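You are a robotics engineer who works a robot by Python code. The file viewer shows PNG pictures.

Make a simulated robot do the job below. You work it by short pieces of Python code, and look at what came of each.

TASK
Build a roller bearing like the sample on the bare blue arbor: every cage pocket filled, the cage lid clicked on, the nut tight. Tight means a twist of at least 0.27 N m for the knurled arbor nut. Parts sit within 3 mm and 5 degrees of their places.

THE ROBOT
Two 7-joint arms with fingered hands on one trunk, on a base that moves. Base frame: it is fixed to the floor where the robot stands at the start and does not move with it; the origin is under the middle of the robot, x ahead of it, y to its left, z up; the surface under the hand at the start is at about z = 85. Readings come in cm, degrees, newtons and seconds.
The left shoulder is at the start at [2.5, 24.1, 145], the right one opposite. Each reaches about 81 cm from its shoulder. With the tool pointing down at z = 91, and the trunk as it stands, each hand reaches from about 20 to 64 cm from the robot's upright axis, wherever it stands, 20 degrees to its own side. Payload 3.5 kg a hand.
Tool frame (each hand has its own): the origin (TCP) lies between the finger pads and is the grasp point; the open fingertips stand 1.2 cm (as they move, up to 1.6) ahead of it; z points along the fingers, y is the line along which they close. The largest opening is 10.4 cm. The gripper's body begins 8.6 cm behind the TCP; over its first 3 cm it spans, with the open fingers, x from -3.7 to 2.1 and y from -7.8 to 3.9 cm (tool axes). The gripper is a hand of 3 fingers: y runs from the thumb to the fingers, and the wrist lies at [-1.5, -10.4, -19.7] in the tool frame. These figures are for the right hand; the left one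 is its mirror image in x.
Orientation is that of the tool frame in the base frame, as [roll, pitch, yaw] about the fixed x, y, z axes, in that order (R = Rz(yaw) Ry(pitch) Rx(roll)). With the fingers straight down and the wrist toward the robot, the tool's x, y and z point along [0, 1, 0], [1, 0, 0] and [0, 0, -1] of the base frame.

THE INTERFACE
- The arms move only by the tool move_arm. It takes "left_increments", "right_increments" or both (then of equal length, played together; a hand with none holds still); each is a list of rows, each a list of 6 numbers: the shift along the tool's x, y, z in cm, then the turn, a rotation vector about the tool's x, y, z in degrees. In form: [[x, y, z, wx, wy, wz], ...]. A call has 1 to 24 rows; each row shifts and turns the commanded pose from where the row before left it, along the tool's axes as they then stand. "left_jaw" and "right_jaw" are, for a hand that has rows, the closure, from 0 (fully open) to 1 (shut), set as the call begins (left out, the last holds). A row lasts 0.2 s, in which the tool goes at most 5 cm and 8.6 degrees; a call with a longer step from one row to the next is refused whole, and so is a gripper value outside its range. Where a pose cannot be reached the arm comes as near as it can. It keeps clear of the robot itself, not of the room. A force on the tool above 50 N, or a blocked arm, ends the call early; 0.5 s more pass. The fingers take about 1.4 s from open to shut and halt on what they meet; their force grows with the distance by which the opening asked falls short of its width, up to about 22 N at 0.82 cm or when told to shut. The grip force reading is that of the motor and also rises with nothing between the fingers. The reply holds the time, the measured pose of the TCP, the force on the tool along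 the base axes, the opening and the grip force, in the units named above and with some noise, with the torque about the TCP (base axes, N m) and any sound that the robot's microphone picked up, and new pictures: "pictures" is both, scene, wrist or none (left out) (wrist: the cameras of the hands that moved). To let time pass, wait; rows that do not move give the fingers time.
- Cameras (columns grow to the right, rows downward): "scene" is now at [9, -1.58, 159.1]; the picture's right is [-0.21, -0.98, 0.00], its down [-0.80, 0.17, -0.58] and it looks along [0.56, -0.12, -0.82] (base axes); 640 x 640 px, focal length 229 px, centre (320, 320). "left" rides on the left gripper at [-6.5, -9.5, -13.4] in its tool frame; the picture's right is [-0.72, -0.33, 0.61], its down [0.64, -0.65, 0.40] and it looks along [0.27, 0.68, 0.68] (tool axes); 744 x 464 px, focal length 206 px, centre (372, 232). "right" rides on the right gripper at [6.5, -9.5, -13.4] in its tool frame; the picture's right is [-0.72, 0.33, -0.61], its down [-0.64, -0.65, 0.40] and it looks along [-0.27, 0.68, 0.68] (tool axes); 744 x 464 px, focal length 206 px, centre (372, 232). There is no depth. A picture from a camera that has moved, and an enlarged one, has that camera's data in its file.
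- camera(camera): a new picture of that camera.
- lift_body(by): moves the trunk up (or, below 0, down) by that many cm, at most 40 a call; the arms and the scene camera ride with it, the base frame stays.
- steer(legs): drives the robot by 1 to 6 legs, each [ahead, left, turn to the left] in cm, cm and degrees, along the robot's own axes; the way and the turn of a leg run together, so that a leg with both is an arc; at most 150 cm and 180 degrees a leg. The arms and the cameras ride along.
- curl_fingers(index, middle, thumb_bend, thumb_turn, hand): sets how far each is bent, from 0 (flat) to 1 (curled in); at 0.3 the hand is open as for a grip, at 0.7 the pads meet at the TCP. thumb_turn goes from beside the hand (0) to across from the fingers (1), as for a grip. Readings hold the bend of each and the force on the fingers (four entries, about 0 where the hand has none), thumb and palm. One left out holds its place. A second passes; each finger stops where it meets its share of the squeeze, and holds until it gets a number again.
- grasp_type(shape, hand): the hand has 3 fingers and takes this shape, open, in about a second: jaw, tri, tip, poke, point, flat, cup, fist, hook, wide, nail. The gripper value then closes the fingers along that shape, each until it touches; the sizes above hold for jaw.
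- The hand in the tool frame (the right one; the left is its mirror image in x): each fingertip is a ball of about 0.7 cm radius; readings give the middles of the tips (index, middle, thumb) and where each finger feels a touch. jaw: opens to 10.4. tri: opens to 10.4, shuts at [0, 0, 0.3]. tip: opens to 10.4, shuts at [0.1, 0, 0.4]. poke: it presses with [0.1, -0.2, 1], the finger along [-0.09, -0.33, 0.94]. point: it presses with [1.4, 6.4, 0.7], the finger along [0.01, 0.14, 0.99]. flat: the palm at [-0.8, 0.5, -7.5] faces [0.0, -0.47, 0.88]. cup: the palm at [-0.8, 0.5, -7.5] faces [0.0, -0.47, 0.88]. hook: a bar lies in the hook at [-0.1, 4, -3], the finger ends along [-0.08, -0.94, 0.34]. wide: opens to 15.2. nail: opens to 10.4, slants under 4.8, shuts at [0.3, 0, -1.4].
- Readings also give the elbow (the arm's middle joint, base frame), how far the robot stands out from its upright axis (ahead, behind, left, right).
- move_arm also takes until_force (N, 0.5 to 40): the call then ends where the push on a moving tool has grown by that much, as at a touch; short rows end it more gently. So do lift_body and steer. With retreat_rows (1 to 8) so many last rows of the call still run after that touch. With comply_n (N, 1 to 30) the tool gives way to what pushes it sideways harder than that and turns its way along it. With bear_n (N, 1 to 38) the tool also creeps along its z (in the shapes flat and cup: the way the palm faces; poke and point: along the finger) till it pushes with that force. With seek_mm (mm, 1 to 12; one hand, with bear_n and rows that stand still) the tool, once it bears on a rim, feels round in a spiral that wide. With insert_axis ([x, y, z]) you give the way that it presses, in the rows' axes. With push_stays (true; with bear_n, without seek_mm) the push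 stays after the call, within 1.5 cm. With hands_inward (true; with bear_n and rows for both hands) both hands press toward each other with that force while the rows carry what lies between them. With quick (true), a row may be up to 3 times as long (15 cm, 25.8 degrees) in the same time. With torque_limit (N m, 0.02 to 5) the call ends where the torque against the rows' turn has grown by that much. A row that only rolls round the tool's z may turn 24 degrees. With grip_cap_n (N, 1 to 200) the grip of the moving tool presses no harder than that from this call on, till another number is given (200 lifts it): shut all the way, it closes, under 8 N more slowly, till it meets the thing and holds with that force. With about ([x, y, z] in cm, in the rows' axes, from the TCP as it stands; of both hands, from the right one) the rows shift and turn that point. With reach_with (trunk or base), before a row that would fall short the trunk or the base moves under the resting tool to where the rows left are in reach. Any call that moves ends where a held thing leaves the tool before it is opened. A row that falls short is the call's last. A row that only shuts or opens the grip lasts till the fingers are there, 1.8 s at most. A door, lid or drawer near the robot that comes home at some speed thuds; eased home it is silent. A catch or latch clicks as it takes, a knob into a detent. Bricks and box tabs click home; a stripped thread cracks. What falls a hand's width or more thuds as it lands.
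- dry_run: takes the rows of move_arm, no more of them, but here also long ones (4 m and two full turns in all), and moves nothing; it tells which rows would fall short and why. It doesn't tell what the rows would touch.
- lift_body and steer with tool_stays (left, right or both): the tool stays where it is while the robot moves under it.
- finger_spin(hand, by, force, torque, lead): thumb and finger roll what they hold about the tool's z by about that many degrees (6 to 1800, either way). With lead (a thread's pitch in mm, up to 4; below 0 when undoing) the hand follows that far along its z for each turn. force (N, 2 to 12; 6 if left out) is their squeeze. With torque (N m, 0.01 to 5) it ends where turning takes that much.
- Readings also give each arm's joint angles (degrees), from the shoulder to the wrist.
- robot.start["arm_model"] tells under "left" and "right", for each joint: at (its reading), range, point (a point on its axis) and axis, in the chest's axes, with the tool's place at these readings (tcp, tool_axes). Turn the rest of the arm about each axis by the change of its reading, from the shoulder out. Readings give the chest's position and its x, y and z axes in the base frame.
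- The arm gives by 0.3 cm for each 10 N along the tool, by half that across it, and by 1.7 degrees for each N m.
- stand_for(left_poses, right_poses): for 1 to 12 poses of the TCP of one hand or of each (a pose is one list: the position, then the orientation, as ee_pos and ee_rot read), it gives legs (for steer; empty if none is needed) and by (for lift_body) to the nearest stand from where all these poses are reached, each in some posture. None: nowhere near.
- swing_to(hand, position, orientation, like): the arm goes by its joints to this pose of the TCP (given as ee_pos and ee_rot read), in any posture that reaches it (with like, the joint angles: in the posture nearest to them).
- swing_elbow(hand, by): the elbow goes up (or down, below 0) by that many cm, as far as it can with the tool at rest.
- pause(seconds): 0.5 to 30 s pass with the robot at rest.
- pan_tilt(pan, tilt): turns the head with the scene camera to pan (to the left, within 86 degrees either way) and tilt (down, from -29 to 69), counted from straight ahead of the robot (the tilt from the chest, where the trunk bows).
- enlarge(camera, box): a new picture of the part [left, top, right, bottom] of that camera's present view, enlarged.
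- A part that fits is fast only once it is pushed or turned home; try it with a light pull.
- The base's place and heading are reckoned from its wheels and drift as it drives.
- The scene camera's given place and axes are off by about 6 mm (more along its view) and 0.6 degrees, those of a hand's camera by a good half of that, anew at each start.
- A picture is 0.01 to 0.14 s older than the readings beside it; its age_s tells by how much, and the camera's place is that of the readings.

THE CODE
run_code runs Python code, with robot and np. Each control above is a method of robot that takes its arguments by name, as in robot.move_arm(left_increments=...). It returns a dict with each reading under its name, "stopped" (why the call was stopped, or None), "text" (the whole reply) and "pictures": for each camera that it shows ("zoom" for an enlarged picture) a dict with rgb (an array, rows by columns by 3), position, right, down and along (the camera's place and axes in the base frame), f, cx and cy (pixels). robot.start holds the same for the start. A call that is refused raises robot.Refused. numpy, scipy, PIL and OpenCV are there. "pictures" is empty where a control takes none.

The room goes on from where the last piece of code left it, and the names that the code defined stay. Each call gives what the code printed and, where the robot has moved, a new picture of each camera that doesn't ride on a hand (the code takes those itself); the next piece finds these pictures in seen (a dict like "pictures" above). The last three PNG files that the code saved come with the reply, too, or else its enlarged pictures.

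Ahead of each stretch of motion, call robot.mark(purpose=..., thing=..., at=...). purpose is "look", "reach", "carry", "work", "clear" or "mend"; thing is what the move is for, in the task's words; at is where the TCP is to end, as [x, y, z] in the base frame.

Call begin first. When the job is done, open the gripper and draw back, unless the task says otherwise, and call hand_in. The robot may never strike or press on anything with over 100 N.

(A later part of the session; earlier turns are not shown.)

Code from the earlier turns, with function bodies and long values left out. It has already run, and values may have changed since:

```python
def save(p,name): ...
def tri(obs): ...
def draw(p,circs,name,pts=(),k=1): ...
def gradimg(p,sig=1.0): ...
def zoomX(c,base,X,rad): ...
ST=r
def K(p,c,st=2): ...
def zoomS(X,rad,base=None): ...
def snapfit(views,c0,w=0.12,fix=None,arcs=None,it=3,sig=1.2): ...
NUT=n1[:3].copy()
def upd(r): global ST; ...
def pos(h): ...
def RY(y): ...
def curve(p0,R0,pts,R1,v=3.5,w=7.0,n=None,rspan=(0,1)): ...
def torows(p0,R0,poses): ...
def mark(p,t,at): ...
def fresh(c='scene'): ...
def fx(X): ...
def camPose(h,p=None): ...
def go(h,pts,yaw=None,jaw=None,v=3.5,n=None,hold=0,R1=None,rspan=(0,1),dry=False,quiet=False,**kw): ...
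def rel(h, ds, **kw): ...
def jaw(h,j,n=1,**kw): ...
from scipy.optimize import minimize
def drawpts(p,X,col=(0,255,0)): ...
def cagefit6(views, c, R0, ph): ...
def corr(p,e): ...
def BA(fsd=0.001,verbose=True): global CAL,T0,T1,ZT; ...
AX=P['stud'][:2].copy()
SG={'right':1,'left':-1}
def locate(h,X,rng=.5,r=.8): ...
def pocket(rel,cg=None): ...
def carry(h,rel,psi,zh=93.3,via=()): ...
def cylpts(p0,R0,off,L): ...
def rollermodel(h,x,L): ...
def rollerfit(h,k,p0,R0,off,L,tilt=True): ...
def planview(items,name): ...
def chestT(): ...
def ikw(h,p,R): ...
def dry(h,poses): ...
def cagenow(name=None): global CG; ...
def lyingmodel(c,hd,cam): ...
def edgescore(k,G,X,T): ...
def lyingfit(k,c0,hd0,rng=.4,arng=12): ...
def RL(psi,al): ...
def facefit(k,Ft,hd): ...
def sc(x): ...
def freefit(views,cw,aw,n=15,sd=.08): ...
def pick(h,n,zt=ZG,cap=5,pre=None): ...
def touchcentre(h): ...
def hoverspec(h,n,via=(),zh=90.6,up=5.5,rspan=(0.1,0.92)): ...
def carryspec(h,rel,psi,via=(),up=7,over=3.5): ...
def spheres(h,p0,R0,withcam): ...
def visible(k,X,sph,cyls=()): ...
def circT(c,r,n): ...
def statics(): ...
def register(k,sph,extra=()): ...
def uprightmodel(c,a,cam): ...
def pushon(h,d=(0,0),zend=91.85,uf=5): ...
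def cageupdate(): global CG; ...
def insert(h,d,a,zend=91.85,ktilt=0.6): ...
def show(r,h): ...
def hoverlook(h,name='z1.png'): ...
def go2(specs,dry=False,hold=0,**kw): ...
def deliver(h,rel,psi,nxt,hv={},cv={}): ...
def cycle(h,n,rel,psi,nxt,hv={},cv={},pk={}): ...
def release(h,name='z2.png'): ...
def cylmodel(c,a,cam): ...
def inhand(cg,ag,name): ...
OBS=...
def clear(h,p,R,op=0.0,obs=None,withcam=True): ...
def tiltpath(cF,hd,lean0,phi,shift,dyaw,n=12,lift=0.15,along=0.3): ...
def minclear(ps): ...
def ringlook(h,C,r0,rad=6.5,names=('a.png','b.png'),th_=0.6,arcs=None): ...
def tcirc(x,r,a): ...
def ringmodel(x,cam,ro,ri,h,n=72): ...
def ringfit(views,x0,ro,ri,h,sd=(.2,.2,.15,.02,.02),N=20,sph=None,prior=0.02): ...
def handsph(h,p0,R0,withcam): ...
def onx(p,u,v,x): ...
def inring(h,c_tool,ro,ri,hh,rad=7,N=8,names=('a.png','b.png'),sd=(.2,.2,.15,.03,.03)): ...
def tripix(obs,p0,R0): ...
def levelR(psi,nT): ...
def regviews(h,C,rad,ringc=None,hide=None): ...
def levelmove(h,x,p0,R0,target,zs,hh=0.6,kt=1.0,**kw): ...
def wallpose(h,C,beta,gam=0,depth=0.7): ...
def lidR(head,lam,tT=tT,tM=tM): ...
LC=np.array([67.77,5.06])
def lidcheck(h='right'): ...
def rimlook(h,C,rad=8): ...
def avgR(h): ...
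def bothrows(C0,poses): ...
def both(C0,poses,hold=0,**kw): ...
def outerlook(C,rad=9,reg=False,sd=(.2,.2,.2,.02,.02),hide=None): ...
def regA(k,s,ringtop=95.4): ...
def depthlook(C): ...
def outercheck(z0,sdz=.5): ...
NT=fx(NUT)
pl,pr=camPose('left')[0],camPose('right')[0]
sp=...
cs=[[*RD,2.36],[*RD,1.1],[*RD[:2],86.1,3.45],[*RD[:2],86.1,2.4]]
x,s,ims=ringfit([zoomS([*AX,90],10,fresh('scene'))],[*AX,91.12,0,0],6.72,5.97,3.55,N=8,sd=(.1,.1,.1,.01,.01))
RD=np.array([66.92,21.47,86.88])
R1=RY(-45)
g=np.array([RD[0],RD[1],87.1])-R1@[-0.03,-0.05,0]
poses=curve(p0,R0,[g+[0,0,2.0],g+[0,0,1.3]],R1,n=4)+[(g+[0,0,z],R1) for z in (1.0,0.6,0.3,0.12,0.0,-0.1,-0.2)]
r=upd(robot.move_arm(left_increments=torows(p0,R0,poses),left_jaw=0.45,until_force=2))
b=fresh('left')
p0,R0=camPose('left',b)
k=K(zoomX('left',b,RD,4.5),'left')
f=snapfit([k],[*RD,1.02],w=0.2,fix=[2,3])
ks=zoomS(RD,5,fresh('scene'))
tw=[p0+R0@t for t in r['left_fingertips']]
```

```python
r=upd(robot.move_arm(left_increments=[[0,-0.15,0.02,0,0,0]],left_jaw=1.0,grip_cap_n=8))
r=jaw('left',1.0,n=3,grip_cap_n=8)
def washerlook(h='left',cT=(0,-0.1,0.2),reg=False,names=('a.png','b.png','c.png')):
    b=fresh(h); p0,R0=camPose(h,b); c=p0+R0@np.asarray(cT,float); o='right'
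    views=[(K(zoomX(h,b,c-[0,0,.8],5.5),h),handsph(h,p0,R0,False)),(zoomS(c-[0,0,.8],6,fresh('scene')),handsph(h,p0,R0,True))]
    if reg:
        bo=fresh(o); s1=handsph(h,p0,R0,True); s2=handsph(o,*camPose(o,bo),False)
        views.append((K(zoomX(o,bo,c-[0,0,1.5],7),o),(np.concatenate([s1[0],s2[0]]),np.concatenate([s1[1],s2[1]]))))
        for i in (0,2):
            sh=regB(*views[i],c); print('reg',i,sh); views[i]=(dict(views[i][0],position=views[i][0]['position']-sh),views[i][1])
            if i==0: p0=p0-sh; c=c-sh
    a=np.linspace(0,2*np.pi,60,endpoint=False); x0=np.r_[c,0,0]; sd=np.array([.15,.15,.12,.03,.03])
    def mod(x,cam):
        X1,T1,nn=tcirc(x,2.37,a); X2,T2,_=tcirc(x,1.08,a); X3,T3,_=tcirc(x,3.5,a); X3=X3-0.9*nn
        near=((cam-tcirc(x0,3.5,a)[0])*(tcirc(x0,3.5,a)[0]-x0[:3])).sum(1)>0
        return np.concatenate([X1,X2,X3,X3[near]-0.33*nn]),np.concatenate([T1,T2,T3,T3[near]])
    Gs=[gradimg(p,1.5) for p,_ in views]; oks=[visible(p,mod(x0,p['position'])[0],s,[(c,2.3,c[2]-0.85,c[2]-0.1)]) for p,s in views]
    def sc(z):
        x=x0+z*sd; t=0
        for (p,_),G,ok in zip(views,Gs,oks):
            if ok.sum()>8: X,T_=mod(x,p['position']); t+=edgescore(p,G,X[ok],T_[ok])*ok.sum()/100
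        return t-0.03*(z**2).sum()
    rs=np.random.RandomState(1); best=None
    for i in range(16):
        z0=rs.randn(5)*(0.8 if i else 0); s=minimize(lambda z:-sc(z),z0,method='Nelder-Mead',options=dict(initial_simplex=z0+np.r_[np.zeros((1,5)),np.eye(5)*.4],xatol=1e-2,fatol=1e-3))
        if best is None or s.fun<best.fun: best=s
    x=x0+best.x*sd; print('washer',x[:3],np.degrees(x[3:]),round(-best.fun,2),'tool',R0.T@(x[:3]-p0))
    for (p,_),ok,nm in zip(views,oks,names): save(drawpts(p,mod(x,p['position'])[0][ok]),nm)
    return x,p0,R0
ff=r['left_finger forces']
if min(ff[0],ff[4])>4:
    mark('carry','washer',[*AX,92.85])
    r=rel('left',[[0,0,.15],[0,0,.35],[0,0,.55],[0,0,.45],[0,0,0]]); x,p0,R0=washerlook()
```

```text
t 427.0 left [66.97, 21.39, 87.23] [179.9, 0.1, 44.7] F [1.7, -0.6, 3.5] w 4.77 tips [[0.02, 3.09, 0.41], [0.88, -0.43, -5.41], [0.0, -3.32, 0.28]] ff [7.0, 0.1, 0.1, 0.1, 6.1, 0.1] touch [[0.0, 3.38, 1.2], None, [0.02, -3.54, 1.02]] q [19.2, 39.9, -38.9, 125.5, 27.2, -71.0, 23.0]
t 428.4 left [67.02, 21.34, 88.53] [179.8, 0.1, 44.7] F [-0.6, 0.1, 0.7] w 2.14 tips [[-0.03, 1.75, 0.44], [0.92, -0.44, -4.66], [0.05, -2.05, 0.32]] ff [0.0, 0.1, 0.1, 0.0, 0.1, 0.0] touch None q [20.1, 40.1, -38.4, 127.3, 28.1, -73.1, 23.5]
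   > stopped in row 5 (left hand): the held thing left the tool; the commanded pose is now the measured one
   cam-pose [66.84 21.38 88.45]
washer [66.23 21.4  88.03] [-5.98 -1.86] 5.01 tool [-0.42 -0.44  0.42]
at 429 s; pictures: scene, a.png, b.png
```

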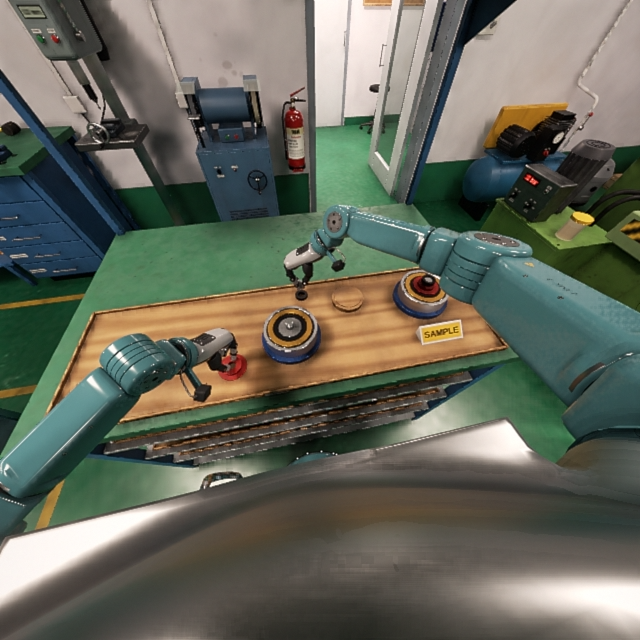

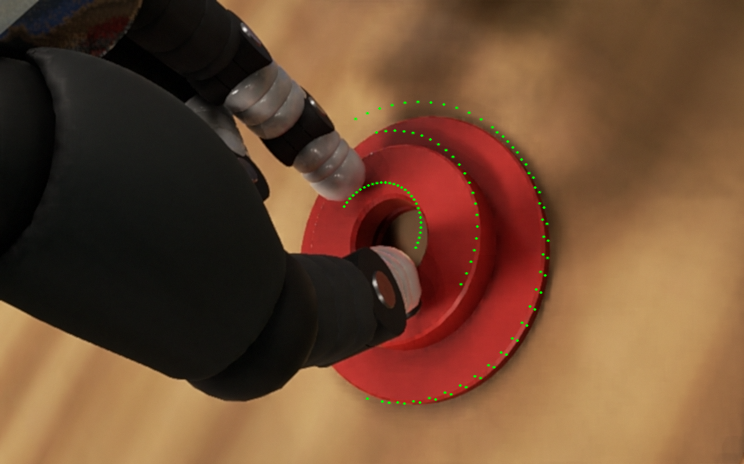

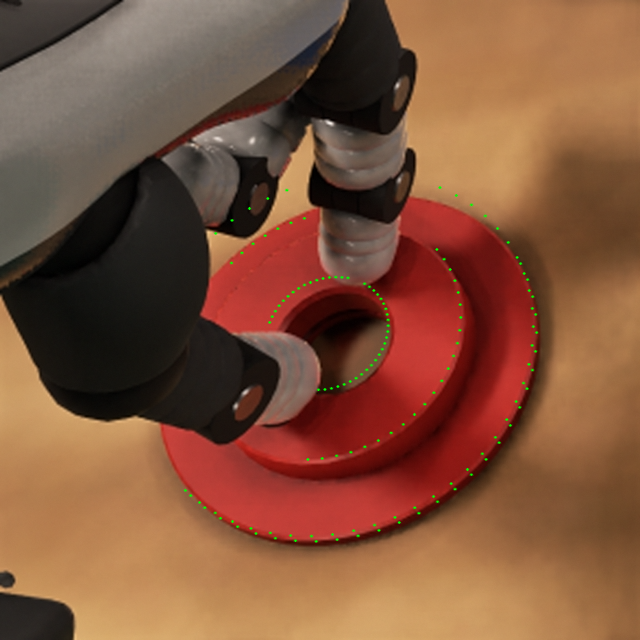

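```python
mark('mend','washer',[RD[0],RD[1],87.3])
r=upd(robot.move_arm(left_increments=[[0,0,-0.15,-1.0,0,0],[0,0,0,-0.8,0,0],[0.]*6],left_jaw=0.505)); show(r,'left')
b=fresh('left'); p0,R0=camPose('left',b); k=K(zoomX('left',b,RD,4.5),'left'); ks=zoomS(RD,5,fresh('scene'))
f=snapfit([k],[*RD,1.02],w=0.3,fix=[2,3]); f2=snapfit([k],[*f[:3],2.39],w=0.12,fix=[3]); f3=snapfit([k,ks],[*f[:3],1.02],w=0.15); print(f,f2,f3,R0.T@(f[:3]-p0),R0.T@(f2[:3]-p0))
tw=[p0+R0@t for t in r['left_fingertips']]; print(np.array(tw)); draw(k,[f[:4],f2[:4]],'a.png',tw); draw(ks,[[*f3[:3],2.39]],'b.png',tw)
```

```text
t 430.0 left [66.86, 21.28, 88.62] [178.3, 0.1, 44.7] F [-0.8, -0.7, 0.2] w 5.03 tips [[-0.11, 3.3, 0.42], [0.92, -0.44, -4.66], [-0.05, -3.42, 0.27]] ff [0.0, 0.1, 0.1, 0.1, 0.0, 0.1] touch None q [18.7, 40.9, -37.8, 128.1, 27.0, -70.9, 23.7]
[66.67 21.5  86.88  1.02  0.01 90.  ] [66.65 21.52 86.96  2.39  0.01 71.  ] [ 66.58  21.5   86.97   1.02   0.01 180.  ] [-0.17 -0.24  1.66] [-0.17 -0.26  1.57]
[[69.17 19.06 88.23]
 [67.17 22.56 93.19]
 [64.48 23.87 88.17]]
at 430 s; pictures: scene, a.png, b.png
```

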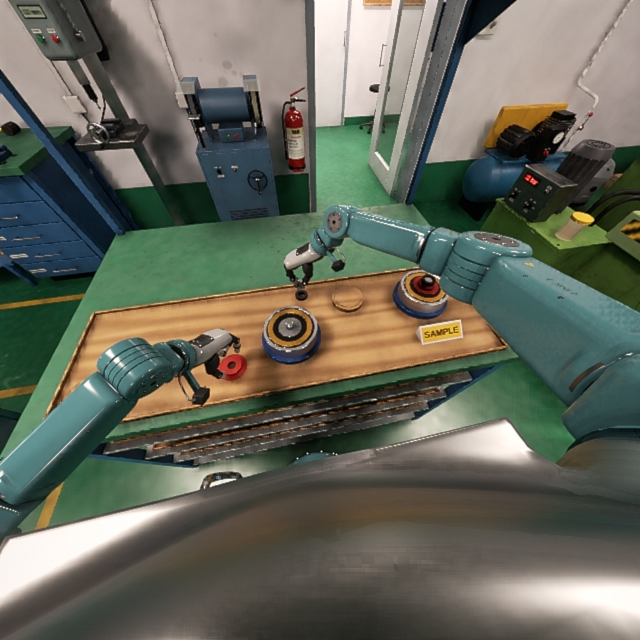

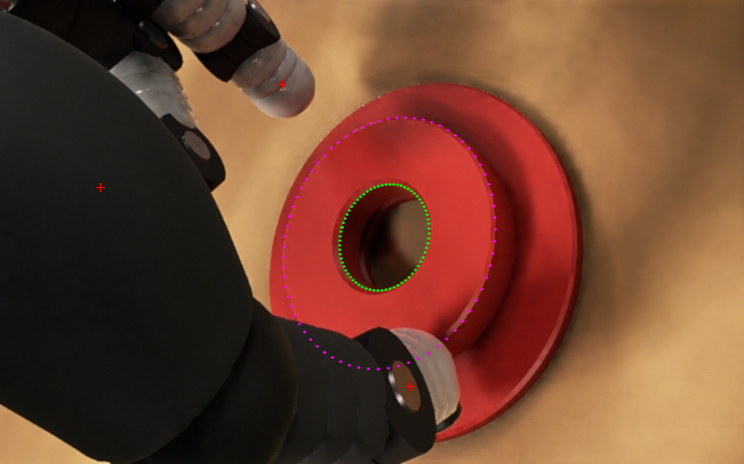

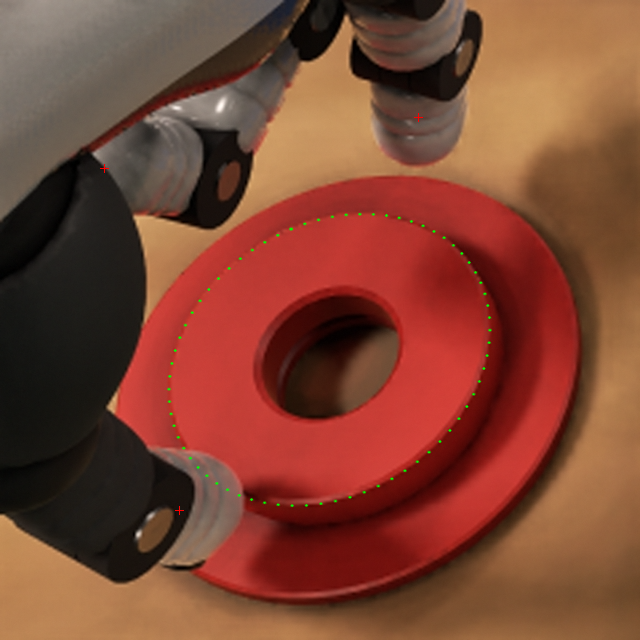

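```python
rows=[[-0.06,-0.1,0.4,0,0,0],[-0.05,-0.08,0.45,0,0,0],[0,0,0.3,0,0,0]]+[[0,0,0.1,0,0,0]]*5
r=upd(robot.move_arm(left_increments=rows,until_force=1.5)); show(r,'left')
r=upd(robot.move_arm(left_increments=[[0,0,-0.06,0,0,0]]))
r=jaw('left',1.0,n=3,grip_cap_n=8)
x,p0,R0=washerlook(cT=(-0.05,-0.08,0.2))
```

```text
t 431.8 left [66.68, 21.27, 87.33] [178.3, 0.1, 44.8] F [0.5, 1.0, 1.0] w 5.11 tips [[-0.11, 3.3, 0.42], [0.92, -0.44, -4.66], [-0.05, -3.42, 0.27]] ff [0.1, 0.0, 0.0, 0.0, 1.0, 0.0] touch [None, None, [-0.03, -3.4, 0.99]] q [17.3, 40.6, -38.5, 126.7, 25.6, -69.0, 23.5]
   > stopped in row 7 (left hand): the force on the tool changed by as much as was asked; the commanded pose now lies on the row's line, as far along as the tool got
t 433.9 left [66.67, 21.3, 87.34] [178.3, 0.1, 44.8] F [0.0, 1.2, 0.5] w 4.48 tips [[-0.03, 2.9, 0.38], [0.96, -0.32, -5.47], [-0.1, -3.34, 0.33]] ff [7.9, 0.1, 0.0, 0.0, 8.3, 0.0] touch [[-0.03, 2.43, 0.45], None, [0.16, -3.5, 1.09]] q [17.3, 40.6, -38.5, 126.8, 25.6, -69.1, 23.5]
washer [66.61 21.48 87.01] [-2.83 -0.91] 8.43 tool [ 0.02 -0.01  0.27]
at 434 s; pictures: scene, a.png, b.png
```

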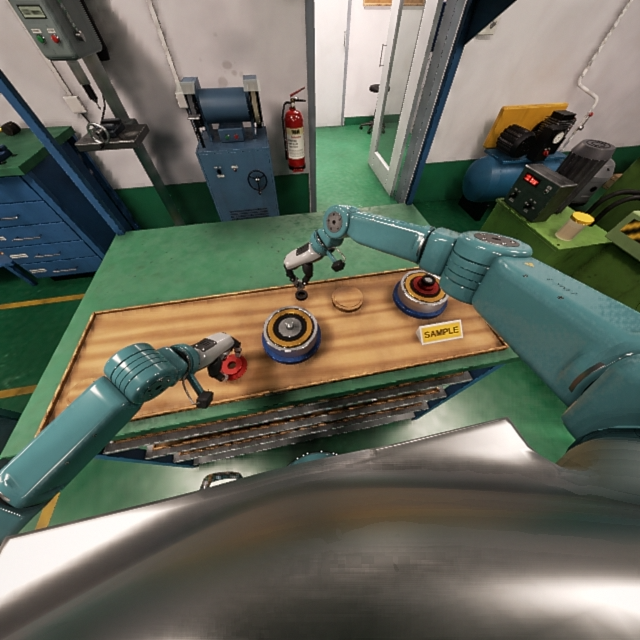

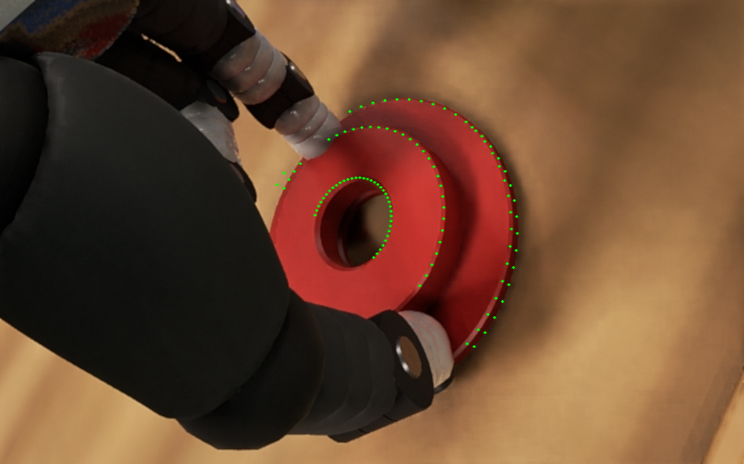

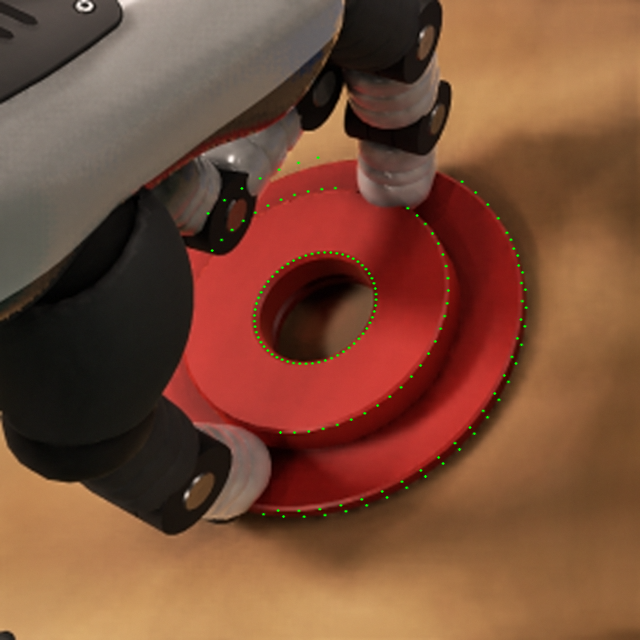

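```python
r=upd(robot.move_arm(left_increments=[[0,0,0,0.8,0,0],[0,0,0,0.8,0,0],[0.]*6,[0.]*6],about=[0,2.9,0.4])); show(r,'left')
x,p0,R0=washerlook(cT=(-0.05,-0.08,0.25))
```

```text
t 434.8 left [66.83, 21.33, 87.3] [179.7, 0.0, 44.7] F [0.3, -0.6, 0.2] w 4.31 tips [[0.02, 2.76, 0.35], [0.84, -0.22, -5.99], [0.0, -3.08, 0.31]] ff [8.1, 0.0, 0.0, 0.1, 6.9, 0.0] touch [[-0.1, 2.28, 0.45], None, [-0.01, -2.61, 0.34]] q [18.7, 40.0, -38.8, 126.2, 26.6, -71.0, 23.3]
washer [66.71 21.51 86.88] [ 1.   -1.52] 8.07 tool [-0.06 -0.13  0.43]
at 435 s; pictures: scene, a.png, b.png
```

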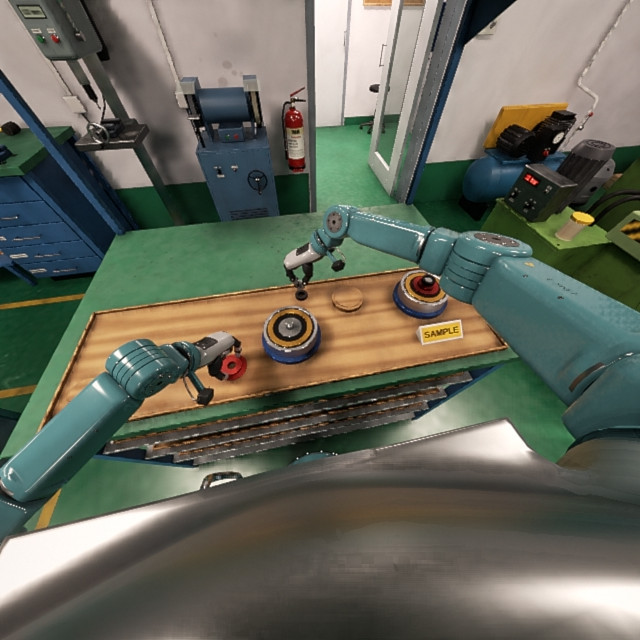

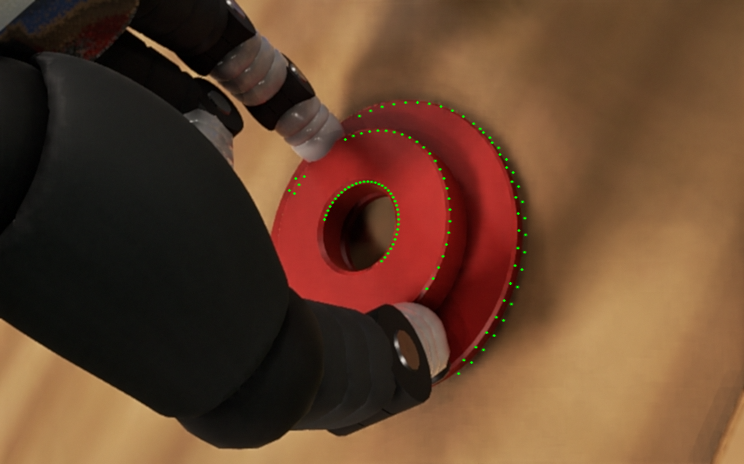

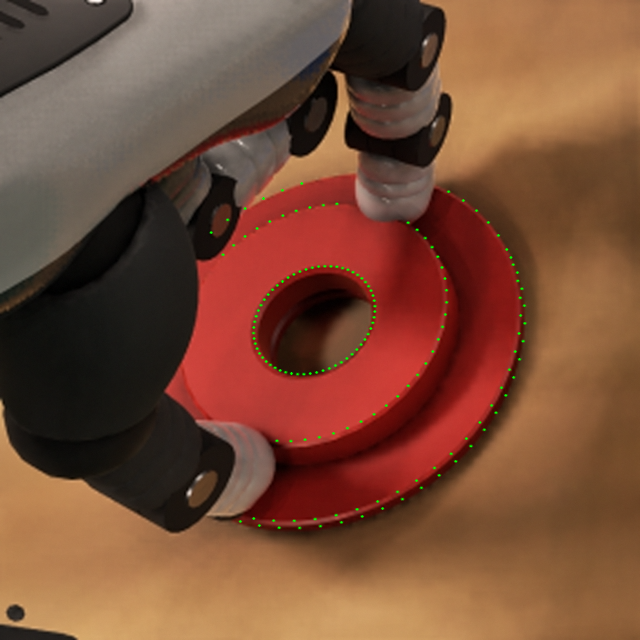

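```python
mark('carry','washer',[*AX,92.85])
r=rel('left',[[0,0,.12],[0,0,.3],[0,0,.45],[0,0,.45],[0,0,.25],[0,0,0]]); x,p0,R0=washerlook(cT=(-0.05,-0.13,0.3))
```

```text
t 436.1 left [66.86, 21.48, 89.04] [179.8, 0.0, 44.7] F [0.0, 0.4, -1.7] w 4.3 tips [[0.02, 2.76, 0.35], [0.84, -0.22, -5.99], [0.0, -3.08, 0.31]] ff [6.9, 0.0, 0.0, 0.1, 6.7, 0.0] touch [[0.07, 2.2, 0.38], None, [0.01, -2.61, 0.41]] q [20.3, 40.1, -38.1, 128.2, 28.2, -74.0, 23.8]
   cam-pose [66.73 21.44 89.01]
washer [66.63 21.46 88.62] [-0.89 -1.62] 8.75 tool [-0.05 -0.09  0.39]
at 436 s; pictures: scene, a.png, b.png
```

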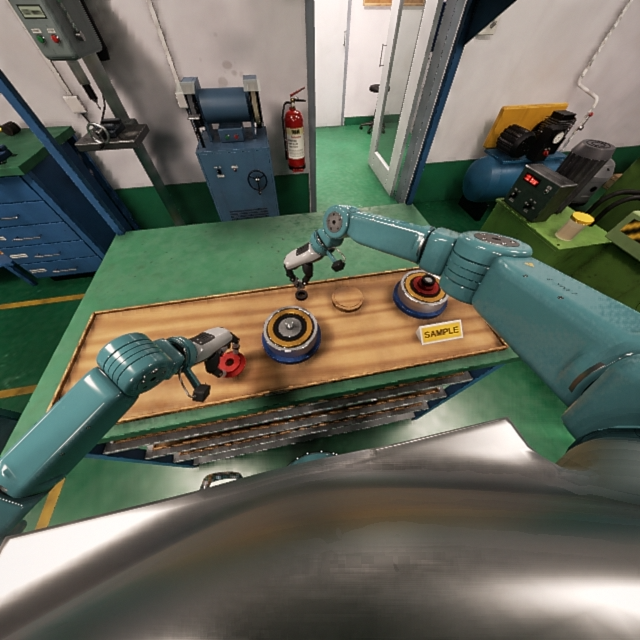

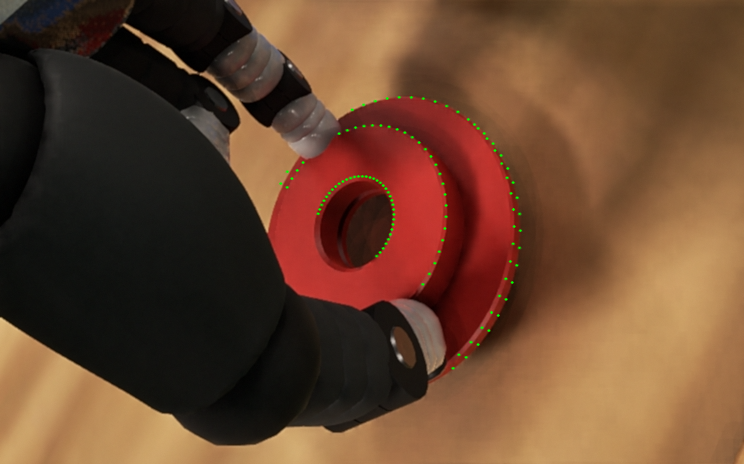

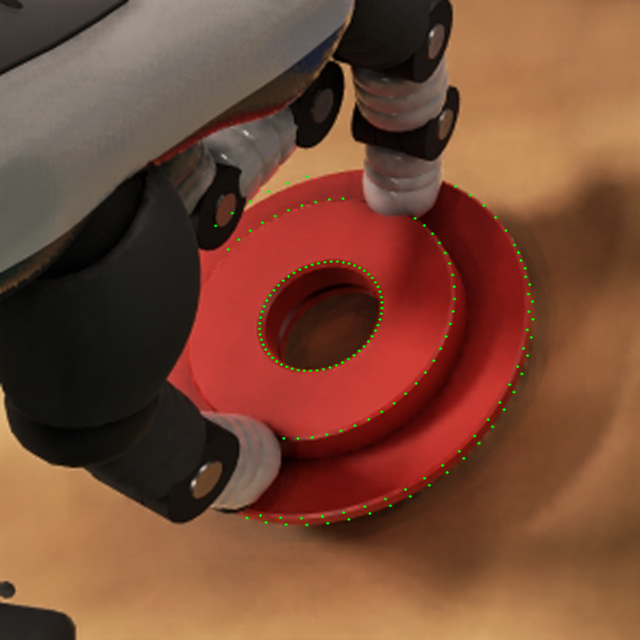

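```python
def regB(k,s,c):
    parts=[circT([*AX,91.14],6.68,160),circT([*AX,91.14],6.12,140),circT([*AX,91.23],2.82,60),circT([*LC,91.27],5.5,120),circT([*LC,91.29],4.28,100)]
    X=np.concatenate([p[0] for p in parts]); T_=np.concatenate([p[1] for p in parts])
    ok=visible(k,X,s,[(AX,1.0,91.5,93.8),(c,3.6,c[2]-1.25,c[2]-0.85),(c,2.45,c[2]-0.9,c[2])])
    X,T_=X[ok],T_[ok]; G=gradimg(k,2.0); g=np.arange(-.4,.41,.04)
    b=max((edgescore(k,G,X+[a,c_,0],T_),a,c_) for a in g for c_ in g); G=gradimg(k,1.3); x0=np.array(b[1:])
    s_=minimize(lambda x:-edgescore(k,G,X+[x[0],x[1],0],T_),x0,method='Nelder-Mead',options=dict(initial_simplex=x0+np.r_[np.zeros((1,2)),np.eye(2)*.03],xatol=2e-3))
    return np.r_[s_.x,0]
cW=np.array([-0.04,-0.14,0.33]); p0,R0=camPose('left'); R1=R0
g=np.array([*AX,95.5])-R1@cW
pts=[p0+[0,0,6.5],g+[0,3,1.3],g+[0,0,1.0],g]
path=curve(p0,R0,pts,R1,n=19); print([np.round([np.linalg.norm((p+R@cW)[:2]-AX),(p+R@cW)[2]-1.25],1).tolist() for p,R in path])
r=go('left',pts,R1=R1,n=19,hold=1)
if not r['stopped']:
    x,p0,R0=washerlook(cT=cW,reg=True); print('to axis',AX-x[:2])
```

```text
[[16.5, 87.6], [16.5, 88.2], [16.4, 89.1], [16.0, 90.4], [15.5, 91.6], [14.6, 92.7], [13.4, 93.6], [12.2, 94.2], [10.8, 94.6], [9.4, 94.8], [8.0, 94.9], [6.6, 95.1], [5.2, 95.2], [3.8, 95.4], [2.4, 95.4], [1.1, 95.3], [0.2, 94.9], [0.0, 94.4], [0.0, 94.2]]
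t 439.0 left [67.52, 12.9, 96.53] [179.7, 0.0, 44.7] F [0.2, 0.0, 0.9] w 2.0 tips [[-0.08, 1.57, 0.34], [0.88, -0.41, -4.77], [0.04, -1.86, 0.28]] ff [0.1, 0.0, 0.0, 0.0, 0.0, 0.0] touch None q [37.8, 23.7, -43.8, 125.4, 27.8, -93.0, 28.8]
   > stopped in row 13 (left hand): the held thing left the tool; the commanded pose is now the measured one
   cam-pose [67.49 13.01 96.59] err [-0.36  8.02  0.76] rot err [ 0.01  0.01 -0.08]
at 439 s; pictures: scene
```

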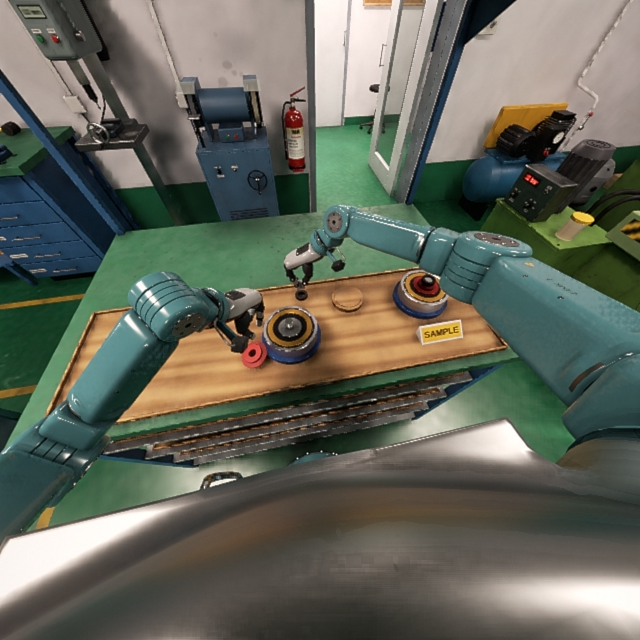

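```python
print(r['text'][-200:])
Sb=fresh('scene'); ks=zoomS([67.5,11,88],11,Sb); save(ks,'a.png')
b=fresh('left'); k=K(zoomX('left',b,[67.5,15,86.5],8),'left'); save(k,'b.png')
br=fresh('right'); save(K(zoomX('right',br,[67.5,9,89],11),'right'),'c.png')
```

```text
29, -0.0946], [0.264, 0.9645, -0.0006], [0.0914, -0.0244, 0.9955]]
head pan, tilt: [-12.1, 54.8]
stopped in row 13 (left hand): the held thing left the tool; the commanded pose is now the measured one
at 440 s; pictures: a.png, b.png, c.png
```

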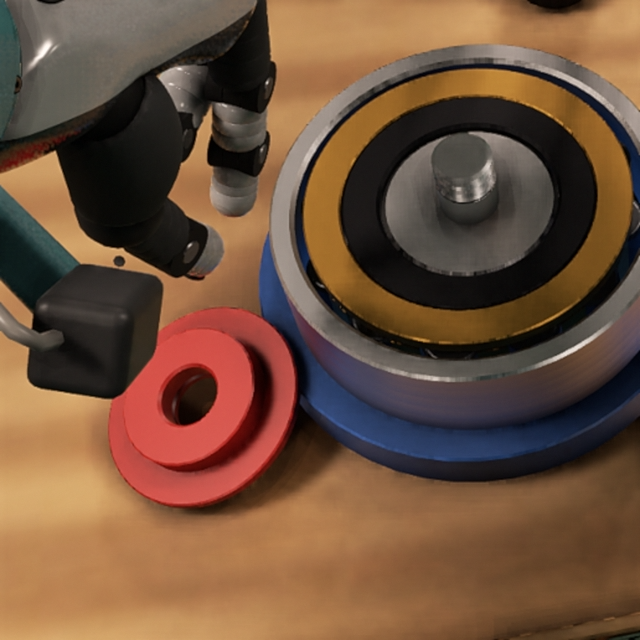

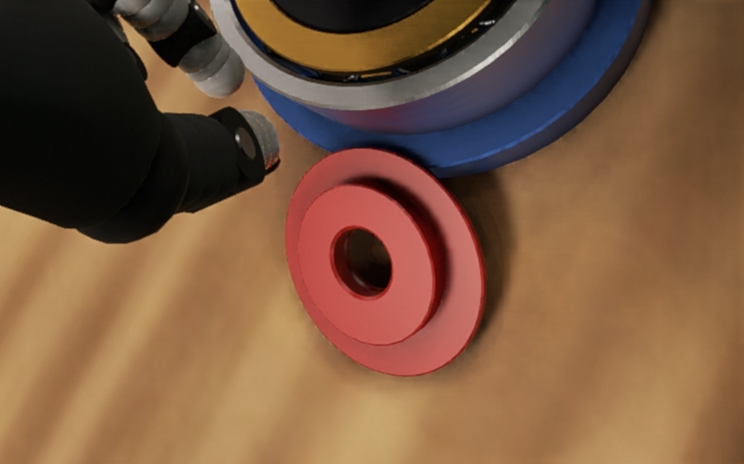

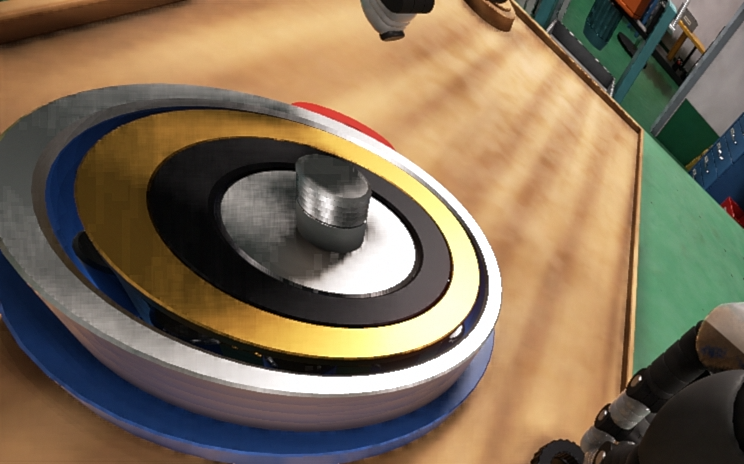

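```python
def washerfit(views,x0,sd=(.15,.15,.12,.03,.03),N=16,prior=0.03):
    a=np.linspace(0,2*np.pi,60,endpoint=False); x0=np.array(x0,float); sd=np.array(sd)
    X30=tcirc(x0,3.5,a)[0]
    def mod(x,cam):
        X1,T1,nn=tcirc(x,2.37,a); X2,T2,_=tcirc(x,1.08,a); X3,T3,_=tcirc(x,3.47,a); X3=X3-0.9*nn
        near=((cam-X30)*(X30-x0[:3])).sum(1)>0
        return np.concatenate([X1,X2,X3,X3[near]-0.3*nn]),np.concatenate([T1,T2,T3,T3[near]])
    Gs=[gradimg(p,1.5) for p,_ in views]; oks=[visible(p,mod(x0,p['position'])[0],s) for p,s in views]
    def sc(z):
        x=x0+z*sd; t=0
        for (p,_),G,ok in zip(views,Gs,oks):
            if ok.sum()>8: X,T_=mod(x,p['position']); t+=edgescore(p,G,X[ok],T_[ok])*ok.sum()/100
        return t-prior*(z**2).sum()
    rs=np.random.RandomState(1); best=None
    for i in range(N):
        z0=rs.randn(5)*(0.8 if i else 0); s=minimize(lambda z:-sc(z),z0,method='Nelder-Mead',options=dict(initial_simplex=z0+np.r_[np.zeros((1,5)),np.eye(5)*.4],xatol=1e-2,fatol=1e-3))
        if best is None or s.fun<best.fun: best=s
    x=x0+best.x*sd
    return x,-best.fun,[drawpts(p,mod(x,p['position'])[0][ok]) for (p,_),ok in zip(views,oks)]
c0,e=tri([(ks,187,395),(k,362,262)]); print(c0,e)
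p0,R0=camPose('left',b); k=K(zoomX('left',b,c0,5),'left'); ks=zoomS(c0,5,Sb)
uu=(c0[:2]-AX)/np.linalg.norm(c0[:2]-AX)
x,s,ims=washerfit([(k,handsph('left',p0,R0,False)),(ks,handsph('left',p0,R0,True))],[*c0,*(0.29*uu)],sd=(.15,.15,.15,.05,.05),N=24); print(x,s,np.degrees(np.arctan(np.hypot(x[3],x[4]))),np.degrees(np.arctan2(x[4],x[3])))
save(ims[0],'a.png'); save(ims[1],'b.png'); xW=x.copy()
```

```text
[67.31 16.   87.31] [0.02, 0.02]
[67.22 15.99 87.52 -0.03  0.28] 13.580701775600682 15.84548165253735 96.60480713177164
at 440 s; pictures: a.png, b.png
```

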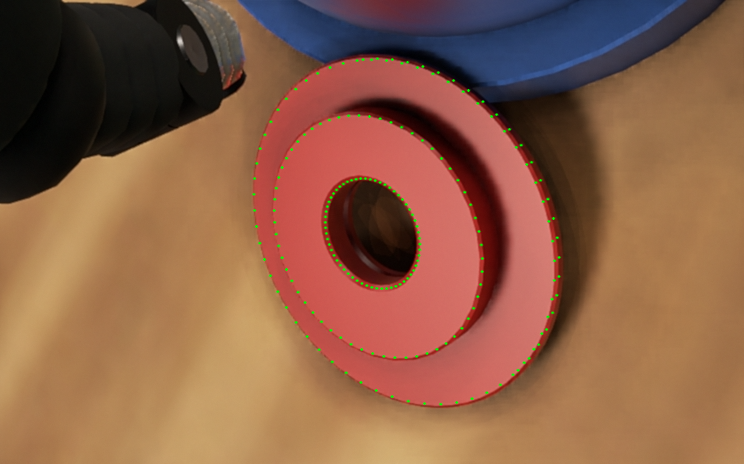

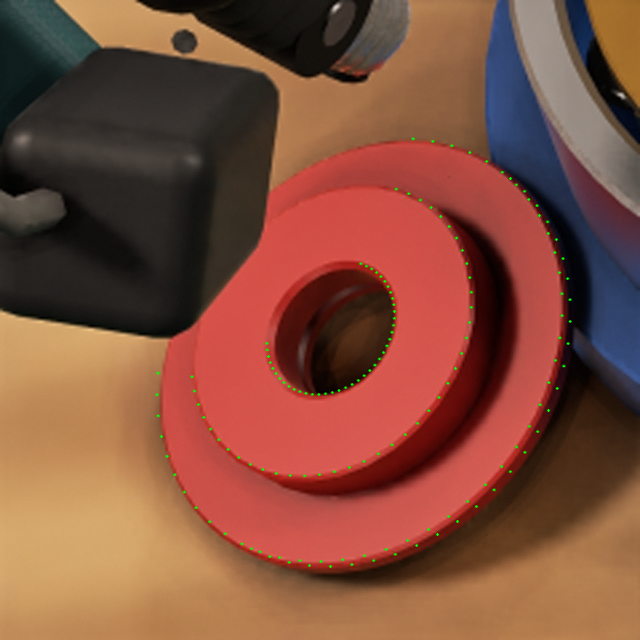

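```python
b=fresh('left'); s=fresh('scene'); bo=fresh('right')
save(zoomS([67.5,11,88],13,s),'a.png')
save(K(zoomX('left',b,np.array(xW[:3])-[0,0,.5],7),'left'),'b.png')
save(K(zoomX('right',bo,np.array([67.5,9,89]),11),'right'),'c.png')
print(xW, pos('left'), pos('right'))
print({k:v for k,v in ST.items() if k.startswith('left')})
```

```text
[67.22 15.99 87.52 -0.03  0.28] [67.52 12.9  96.53] [79.82 -3.08 91.1 ]
{'left_ee_pos': [67.52, 12.9, 96.53], 'left_ee_rot': [179.7, 0.0, 44.7], 'left_ft_force': [0.2, 0.0, 0.9], 'left_ft_torque': [-0.01, 0.0, -0.01], 'left_gripper_width': 2.0, 'left_gripper_force': 0.1, 'left_shape': 'tip', 'left_bend': [0.62, 0.93, 0.62, 1.0], 'left_finger forces': [0.1, 0.0, 0.0, 0.0, 0.0, 0.0], 'left_fingertips': [[-0.08, 1.57, 0.34], [0.88, -0.41, -4.77], [0.04, -1.86, 0.28]], 'left_joint angles': [37.8, 23.7, -43.8, 125.4, 27.8, -93.0, 28.8], 'left_elbow': [55.39, 44.56, 101.55], "left joints allow a turn about the tool's z of": [220.0, -40.0]}
at 440 s; pictures: a.png, b.png, c.png
```

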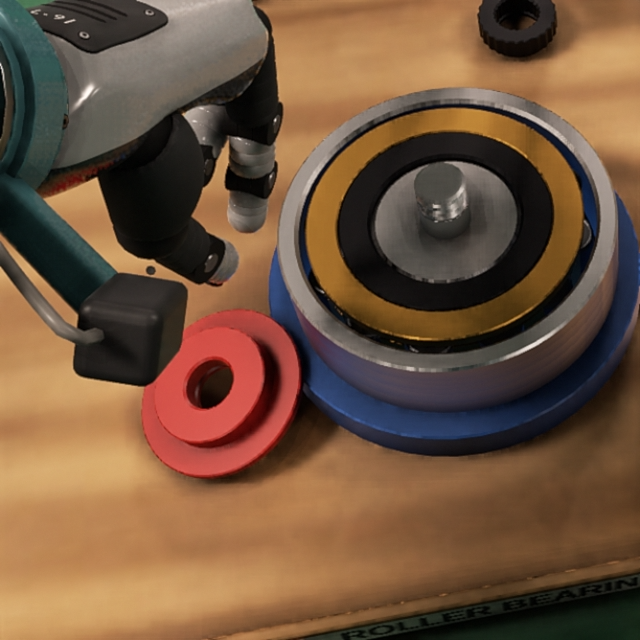

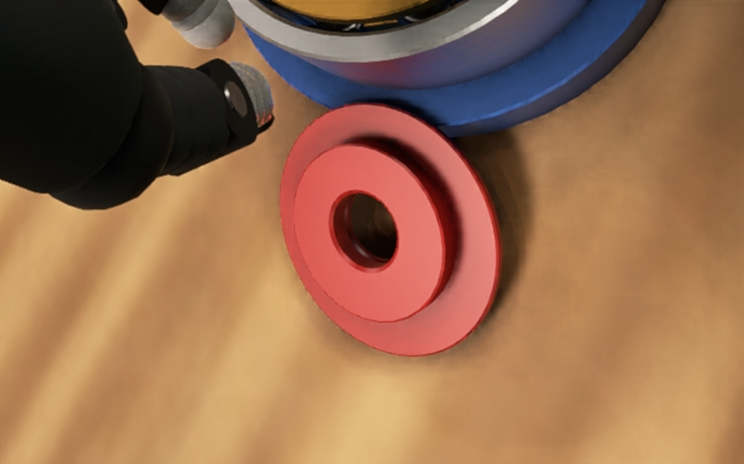

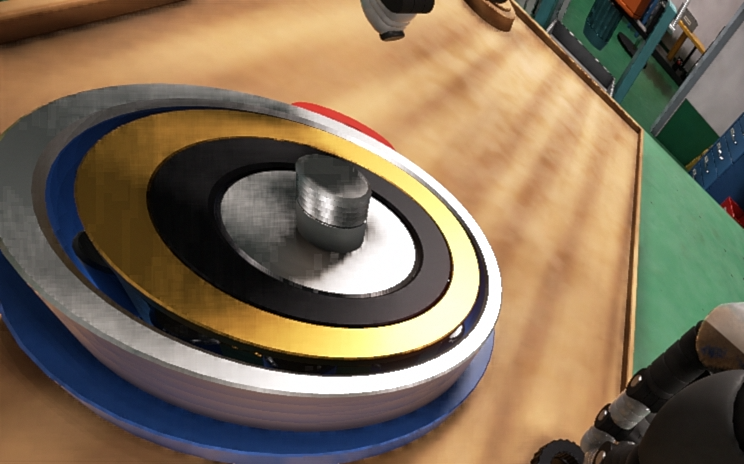

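```python
s=fresh('scene')
save(zoomS([63.2,-34.8,91],9,s),'a.png')
save(zoomS([67.7,5.06,91],9,s),'b.png')
print(SG, OBS if 'OBS' in globals() else None)
```

```text
{'right': 1, 'left': -1} {'base': (array([67.73,  5.06]), 7.78, np.float64(87.41992435389422)), 'cage': (array([67.73,  5.06]), 5.95, 90.5), 'stud': (array([67.73,  5.06]), 1.0, 93.8), 'outer': (array([81.74, 22.8 ]), 6.75, 89.3), 'redf': (array([67.05, 21.42]), 3.5, 86.1), 'redh': (array([67.05, 21.42]), 2.4, 86.95), 'r5': (array([85.24,  4.17]), 1.0, np.float64(88.08992435389422)), 'nut': (array([79.88, -3.24]), 1.9, 87.15)}
at 440 s; pictures: a.png, b.png
```

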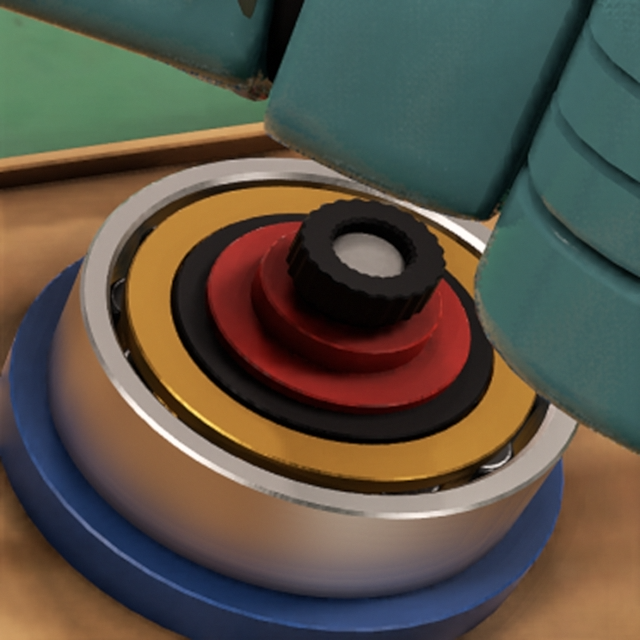

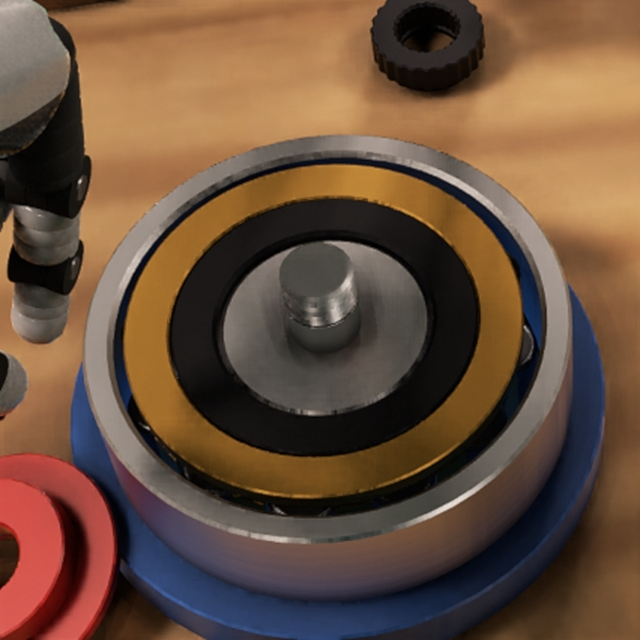

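```python
h='left'
b=fresh(h); p0,R0=camPose(h,b); c=np.array(xW[:3])
views=[(K(zoomX(h,b,c-[0,0,.5],5.5),h),handsph(h,p0,R0,False)),(zoomS(c-[0,0,.5],6,fresh('scene')),handsph(h,p0,R0,True))]
for z0 in (87.52,87.82):
    x,sc_,ims=washerfit(views,[c[0],c[1],z0,-0.03,0.28],sd=(.2,.2,.2,.03,.03))
    print(x,sc_)
save(ims[0],'a.png'); save(ims[1],'b.png')
tT2=np.array([-0.6,-2.9,0.5]); tM2=np.array([1.1,5.3,0.52])
for head in (7,0,-5):
    R=lidR(head,-16,tT2,tM2); cT=(tT2+tM2)/2; P=np.array([67.25,15.75,86.65])-R@cT
    print(head,P,R[:,2],np.degrees(np.arctan2(R[1,1],R[0,1])))
    print(dry(h,[(P-R[:,2]*4,R),(P,R)]))
```

```text
[67.21 15.98 87.52 -0.03  0.28] 14.292216455252271
[67.21 15.98 87.53 -0.03  0.28] 14.103906918503226
7 [66.02 15.74 87.14] [ 0.04 -0.27 -0.96] -4.234339518351925
every row is in reach
left fingertips at the last pose, as now bent (base frame): [[66.9, 15.3, 86.8], [65.6, 17.8, 91.4], [64.8, 15.6, 86.8]]
0 [66.02 15.89 87.14] [ 0.   -0.28 -0.96] -11.23433951835193
every row is in reach
left fingertips at the last pose, as now bent (base frame): [[66.8, 15.4, 86.8], [65.9, 18.0, 91.4], [64.8, 15.9, 86.8]]
-5 [66.04 16.   87.14] [-0.02 -0.27 -0.96] -16.234339518351913
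every row is in reach
left fingertips at the last pose, as now bent (base frame): [[66.8, 15.4, 86.8], [66.1, 18.1, 91.4], [64.8, 16.1, 86.8]]
at 440 s; pictures: scene, a.png, b.png
```

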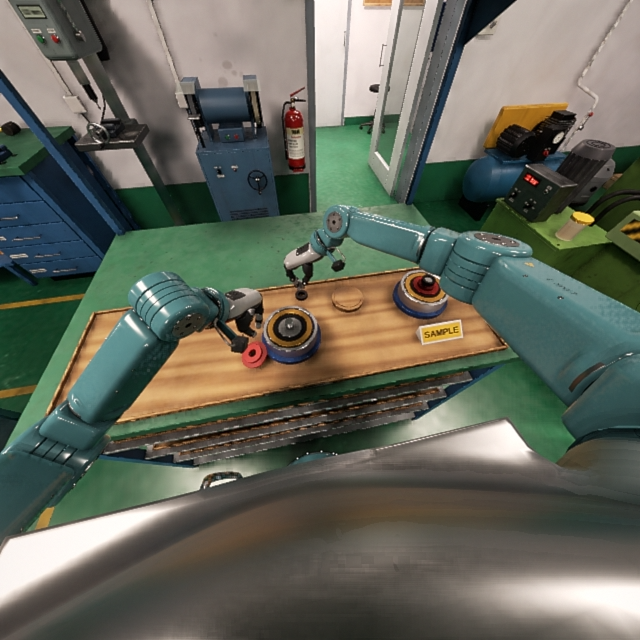

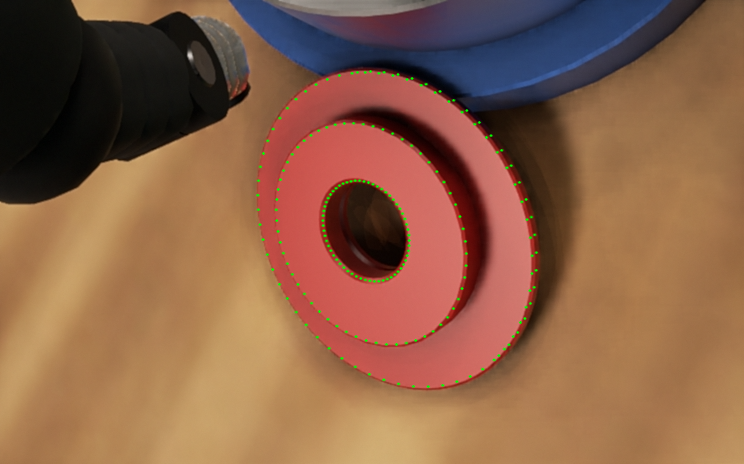

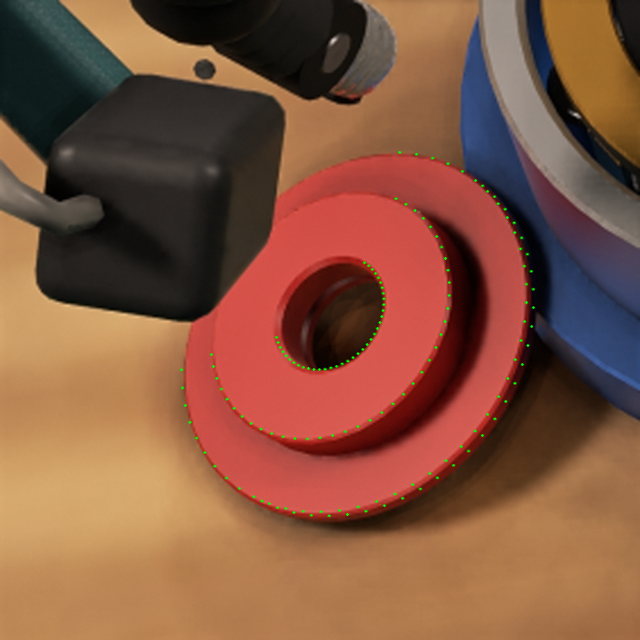

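```python
h='left'
RW=lidR(5,-16,tT2,tM2); cT=(tT2+tM2)/2; cW=np.array([67.25,15.72,86.65]); PW=cW-RW@cT
mark('mend','red washer',PW)
r=upd(robot.grasp_type(shape='jaw',hand=h)); show(r,h)
r=go(h,[[66.6,16.6,95.5],PW-RW[:,2]*3.5],R1=RW,jaw=0.42,grip_cap_n=14,hold=1)
```

```text
t 440.4 left [67.47, 12.87, 96.56] [179.8, 0.0, 44.7] F [0.0, -0.6, 0.1] w 9.7 tips [[-0.47, 5.5, 0.42], [1.21, 5.35, 0.55], [0.0, -5.7, 0.28]] ff [0.0, 0.0, 0.0, 0.0, 0.0, 0.1] touch None q [37.8, 23.7, -43.8, 125.4, 27.8, -93.0, 28.8]
t 442.7 left [65.87, 16.64, 90.55] [176.6, 15.7, 82.6] F [-0.5, 0.2, -0.2] w 6.1 tips [[-0.6, 3.69, 0.4], [1.17, 3.79, 0.39], [0.05, -3.8, 0.37]] ff [0.0, 0.0, 0.0, 0.1, 0.0, 0.0] touch None q [12.5, 23.6, -38.5, 131.8, -1.3, -85.9, 60.0]
   cam-pose [65.86 16.73 90.36] err [-0.07  0.02 -0.14] rot err [-0.01  0.08 -0.17]
at 443 s; pictures: scene
```

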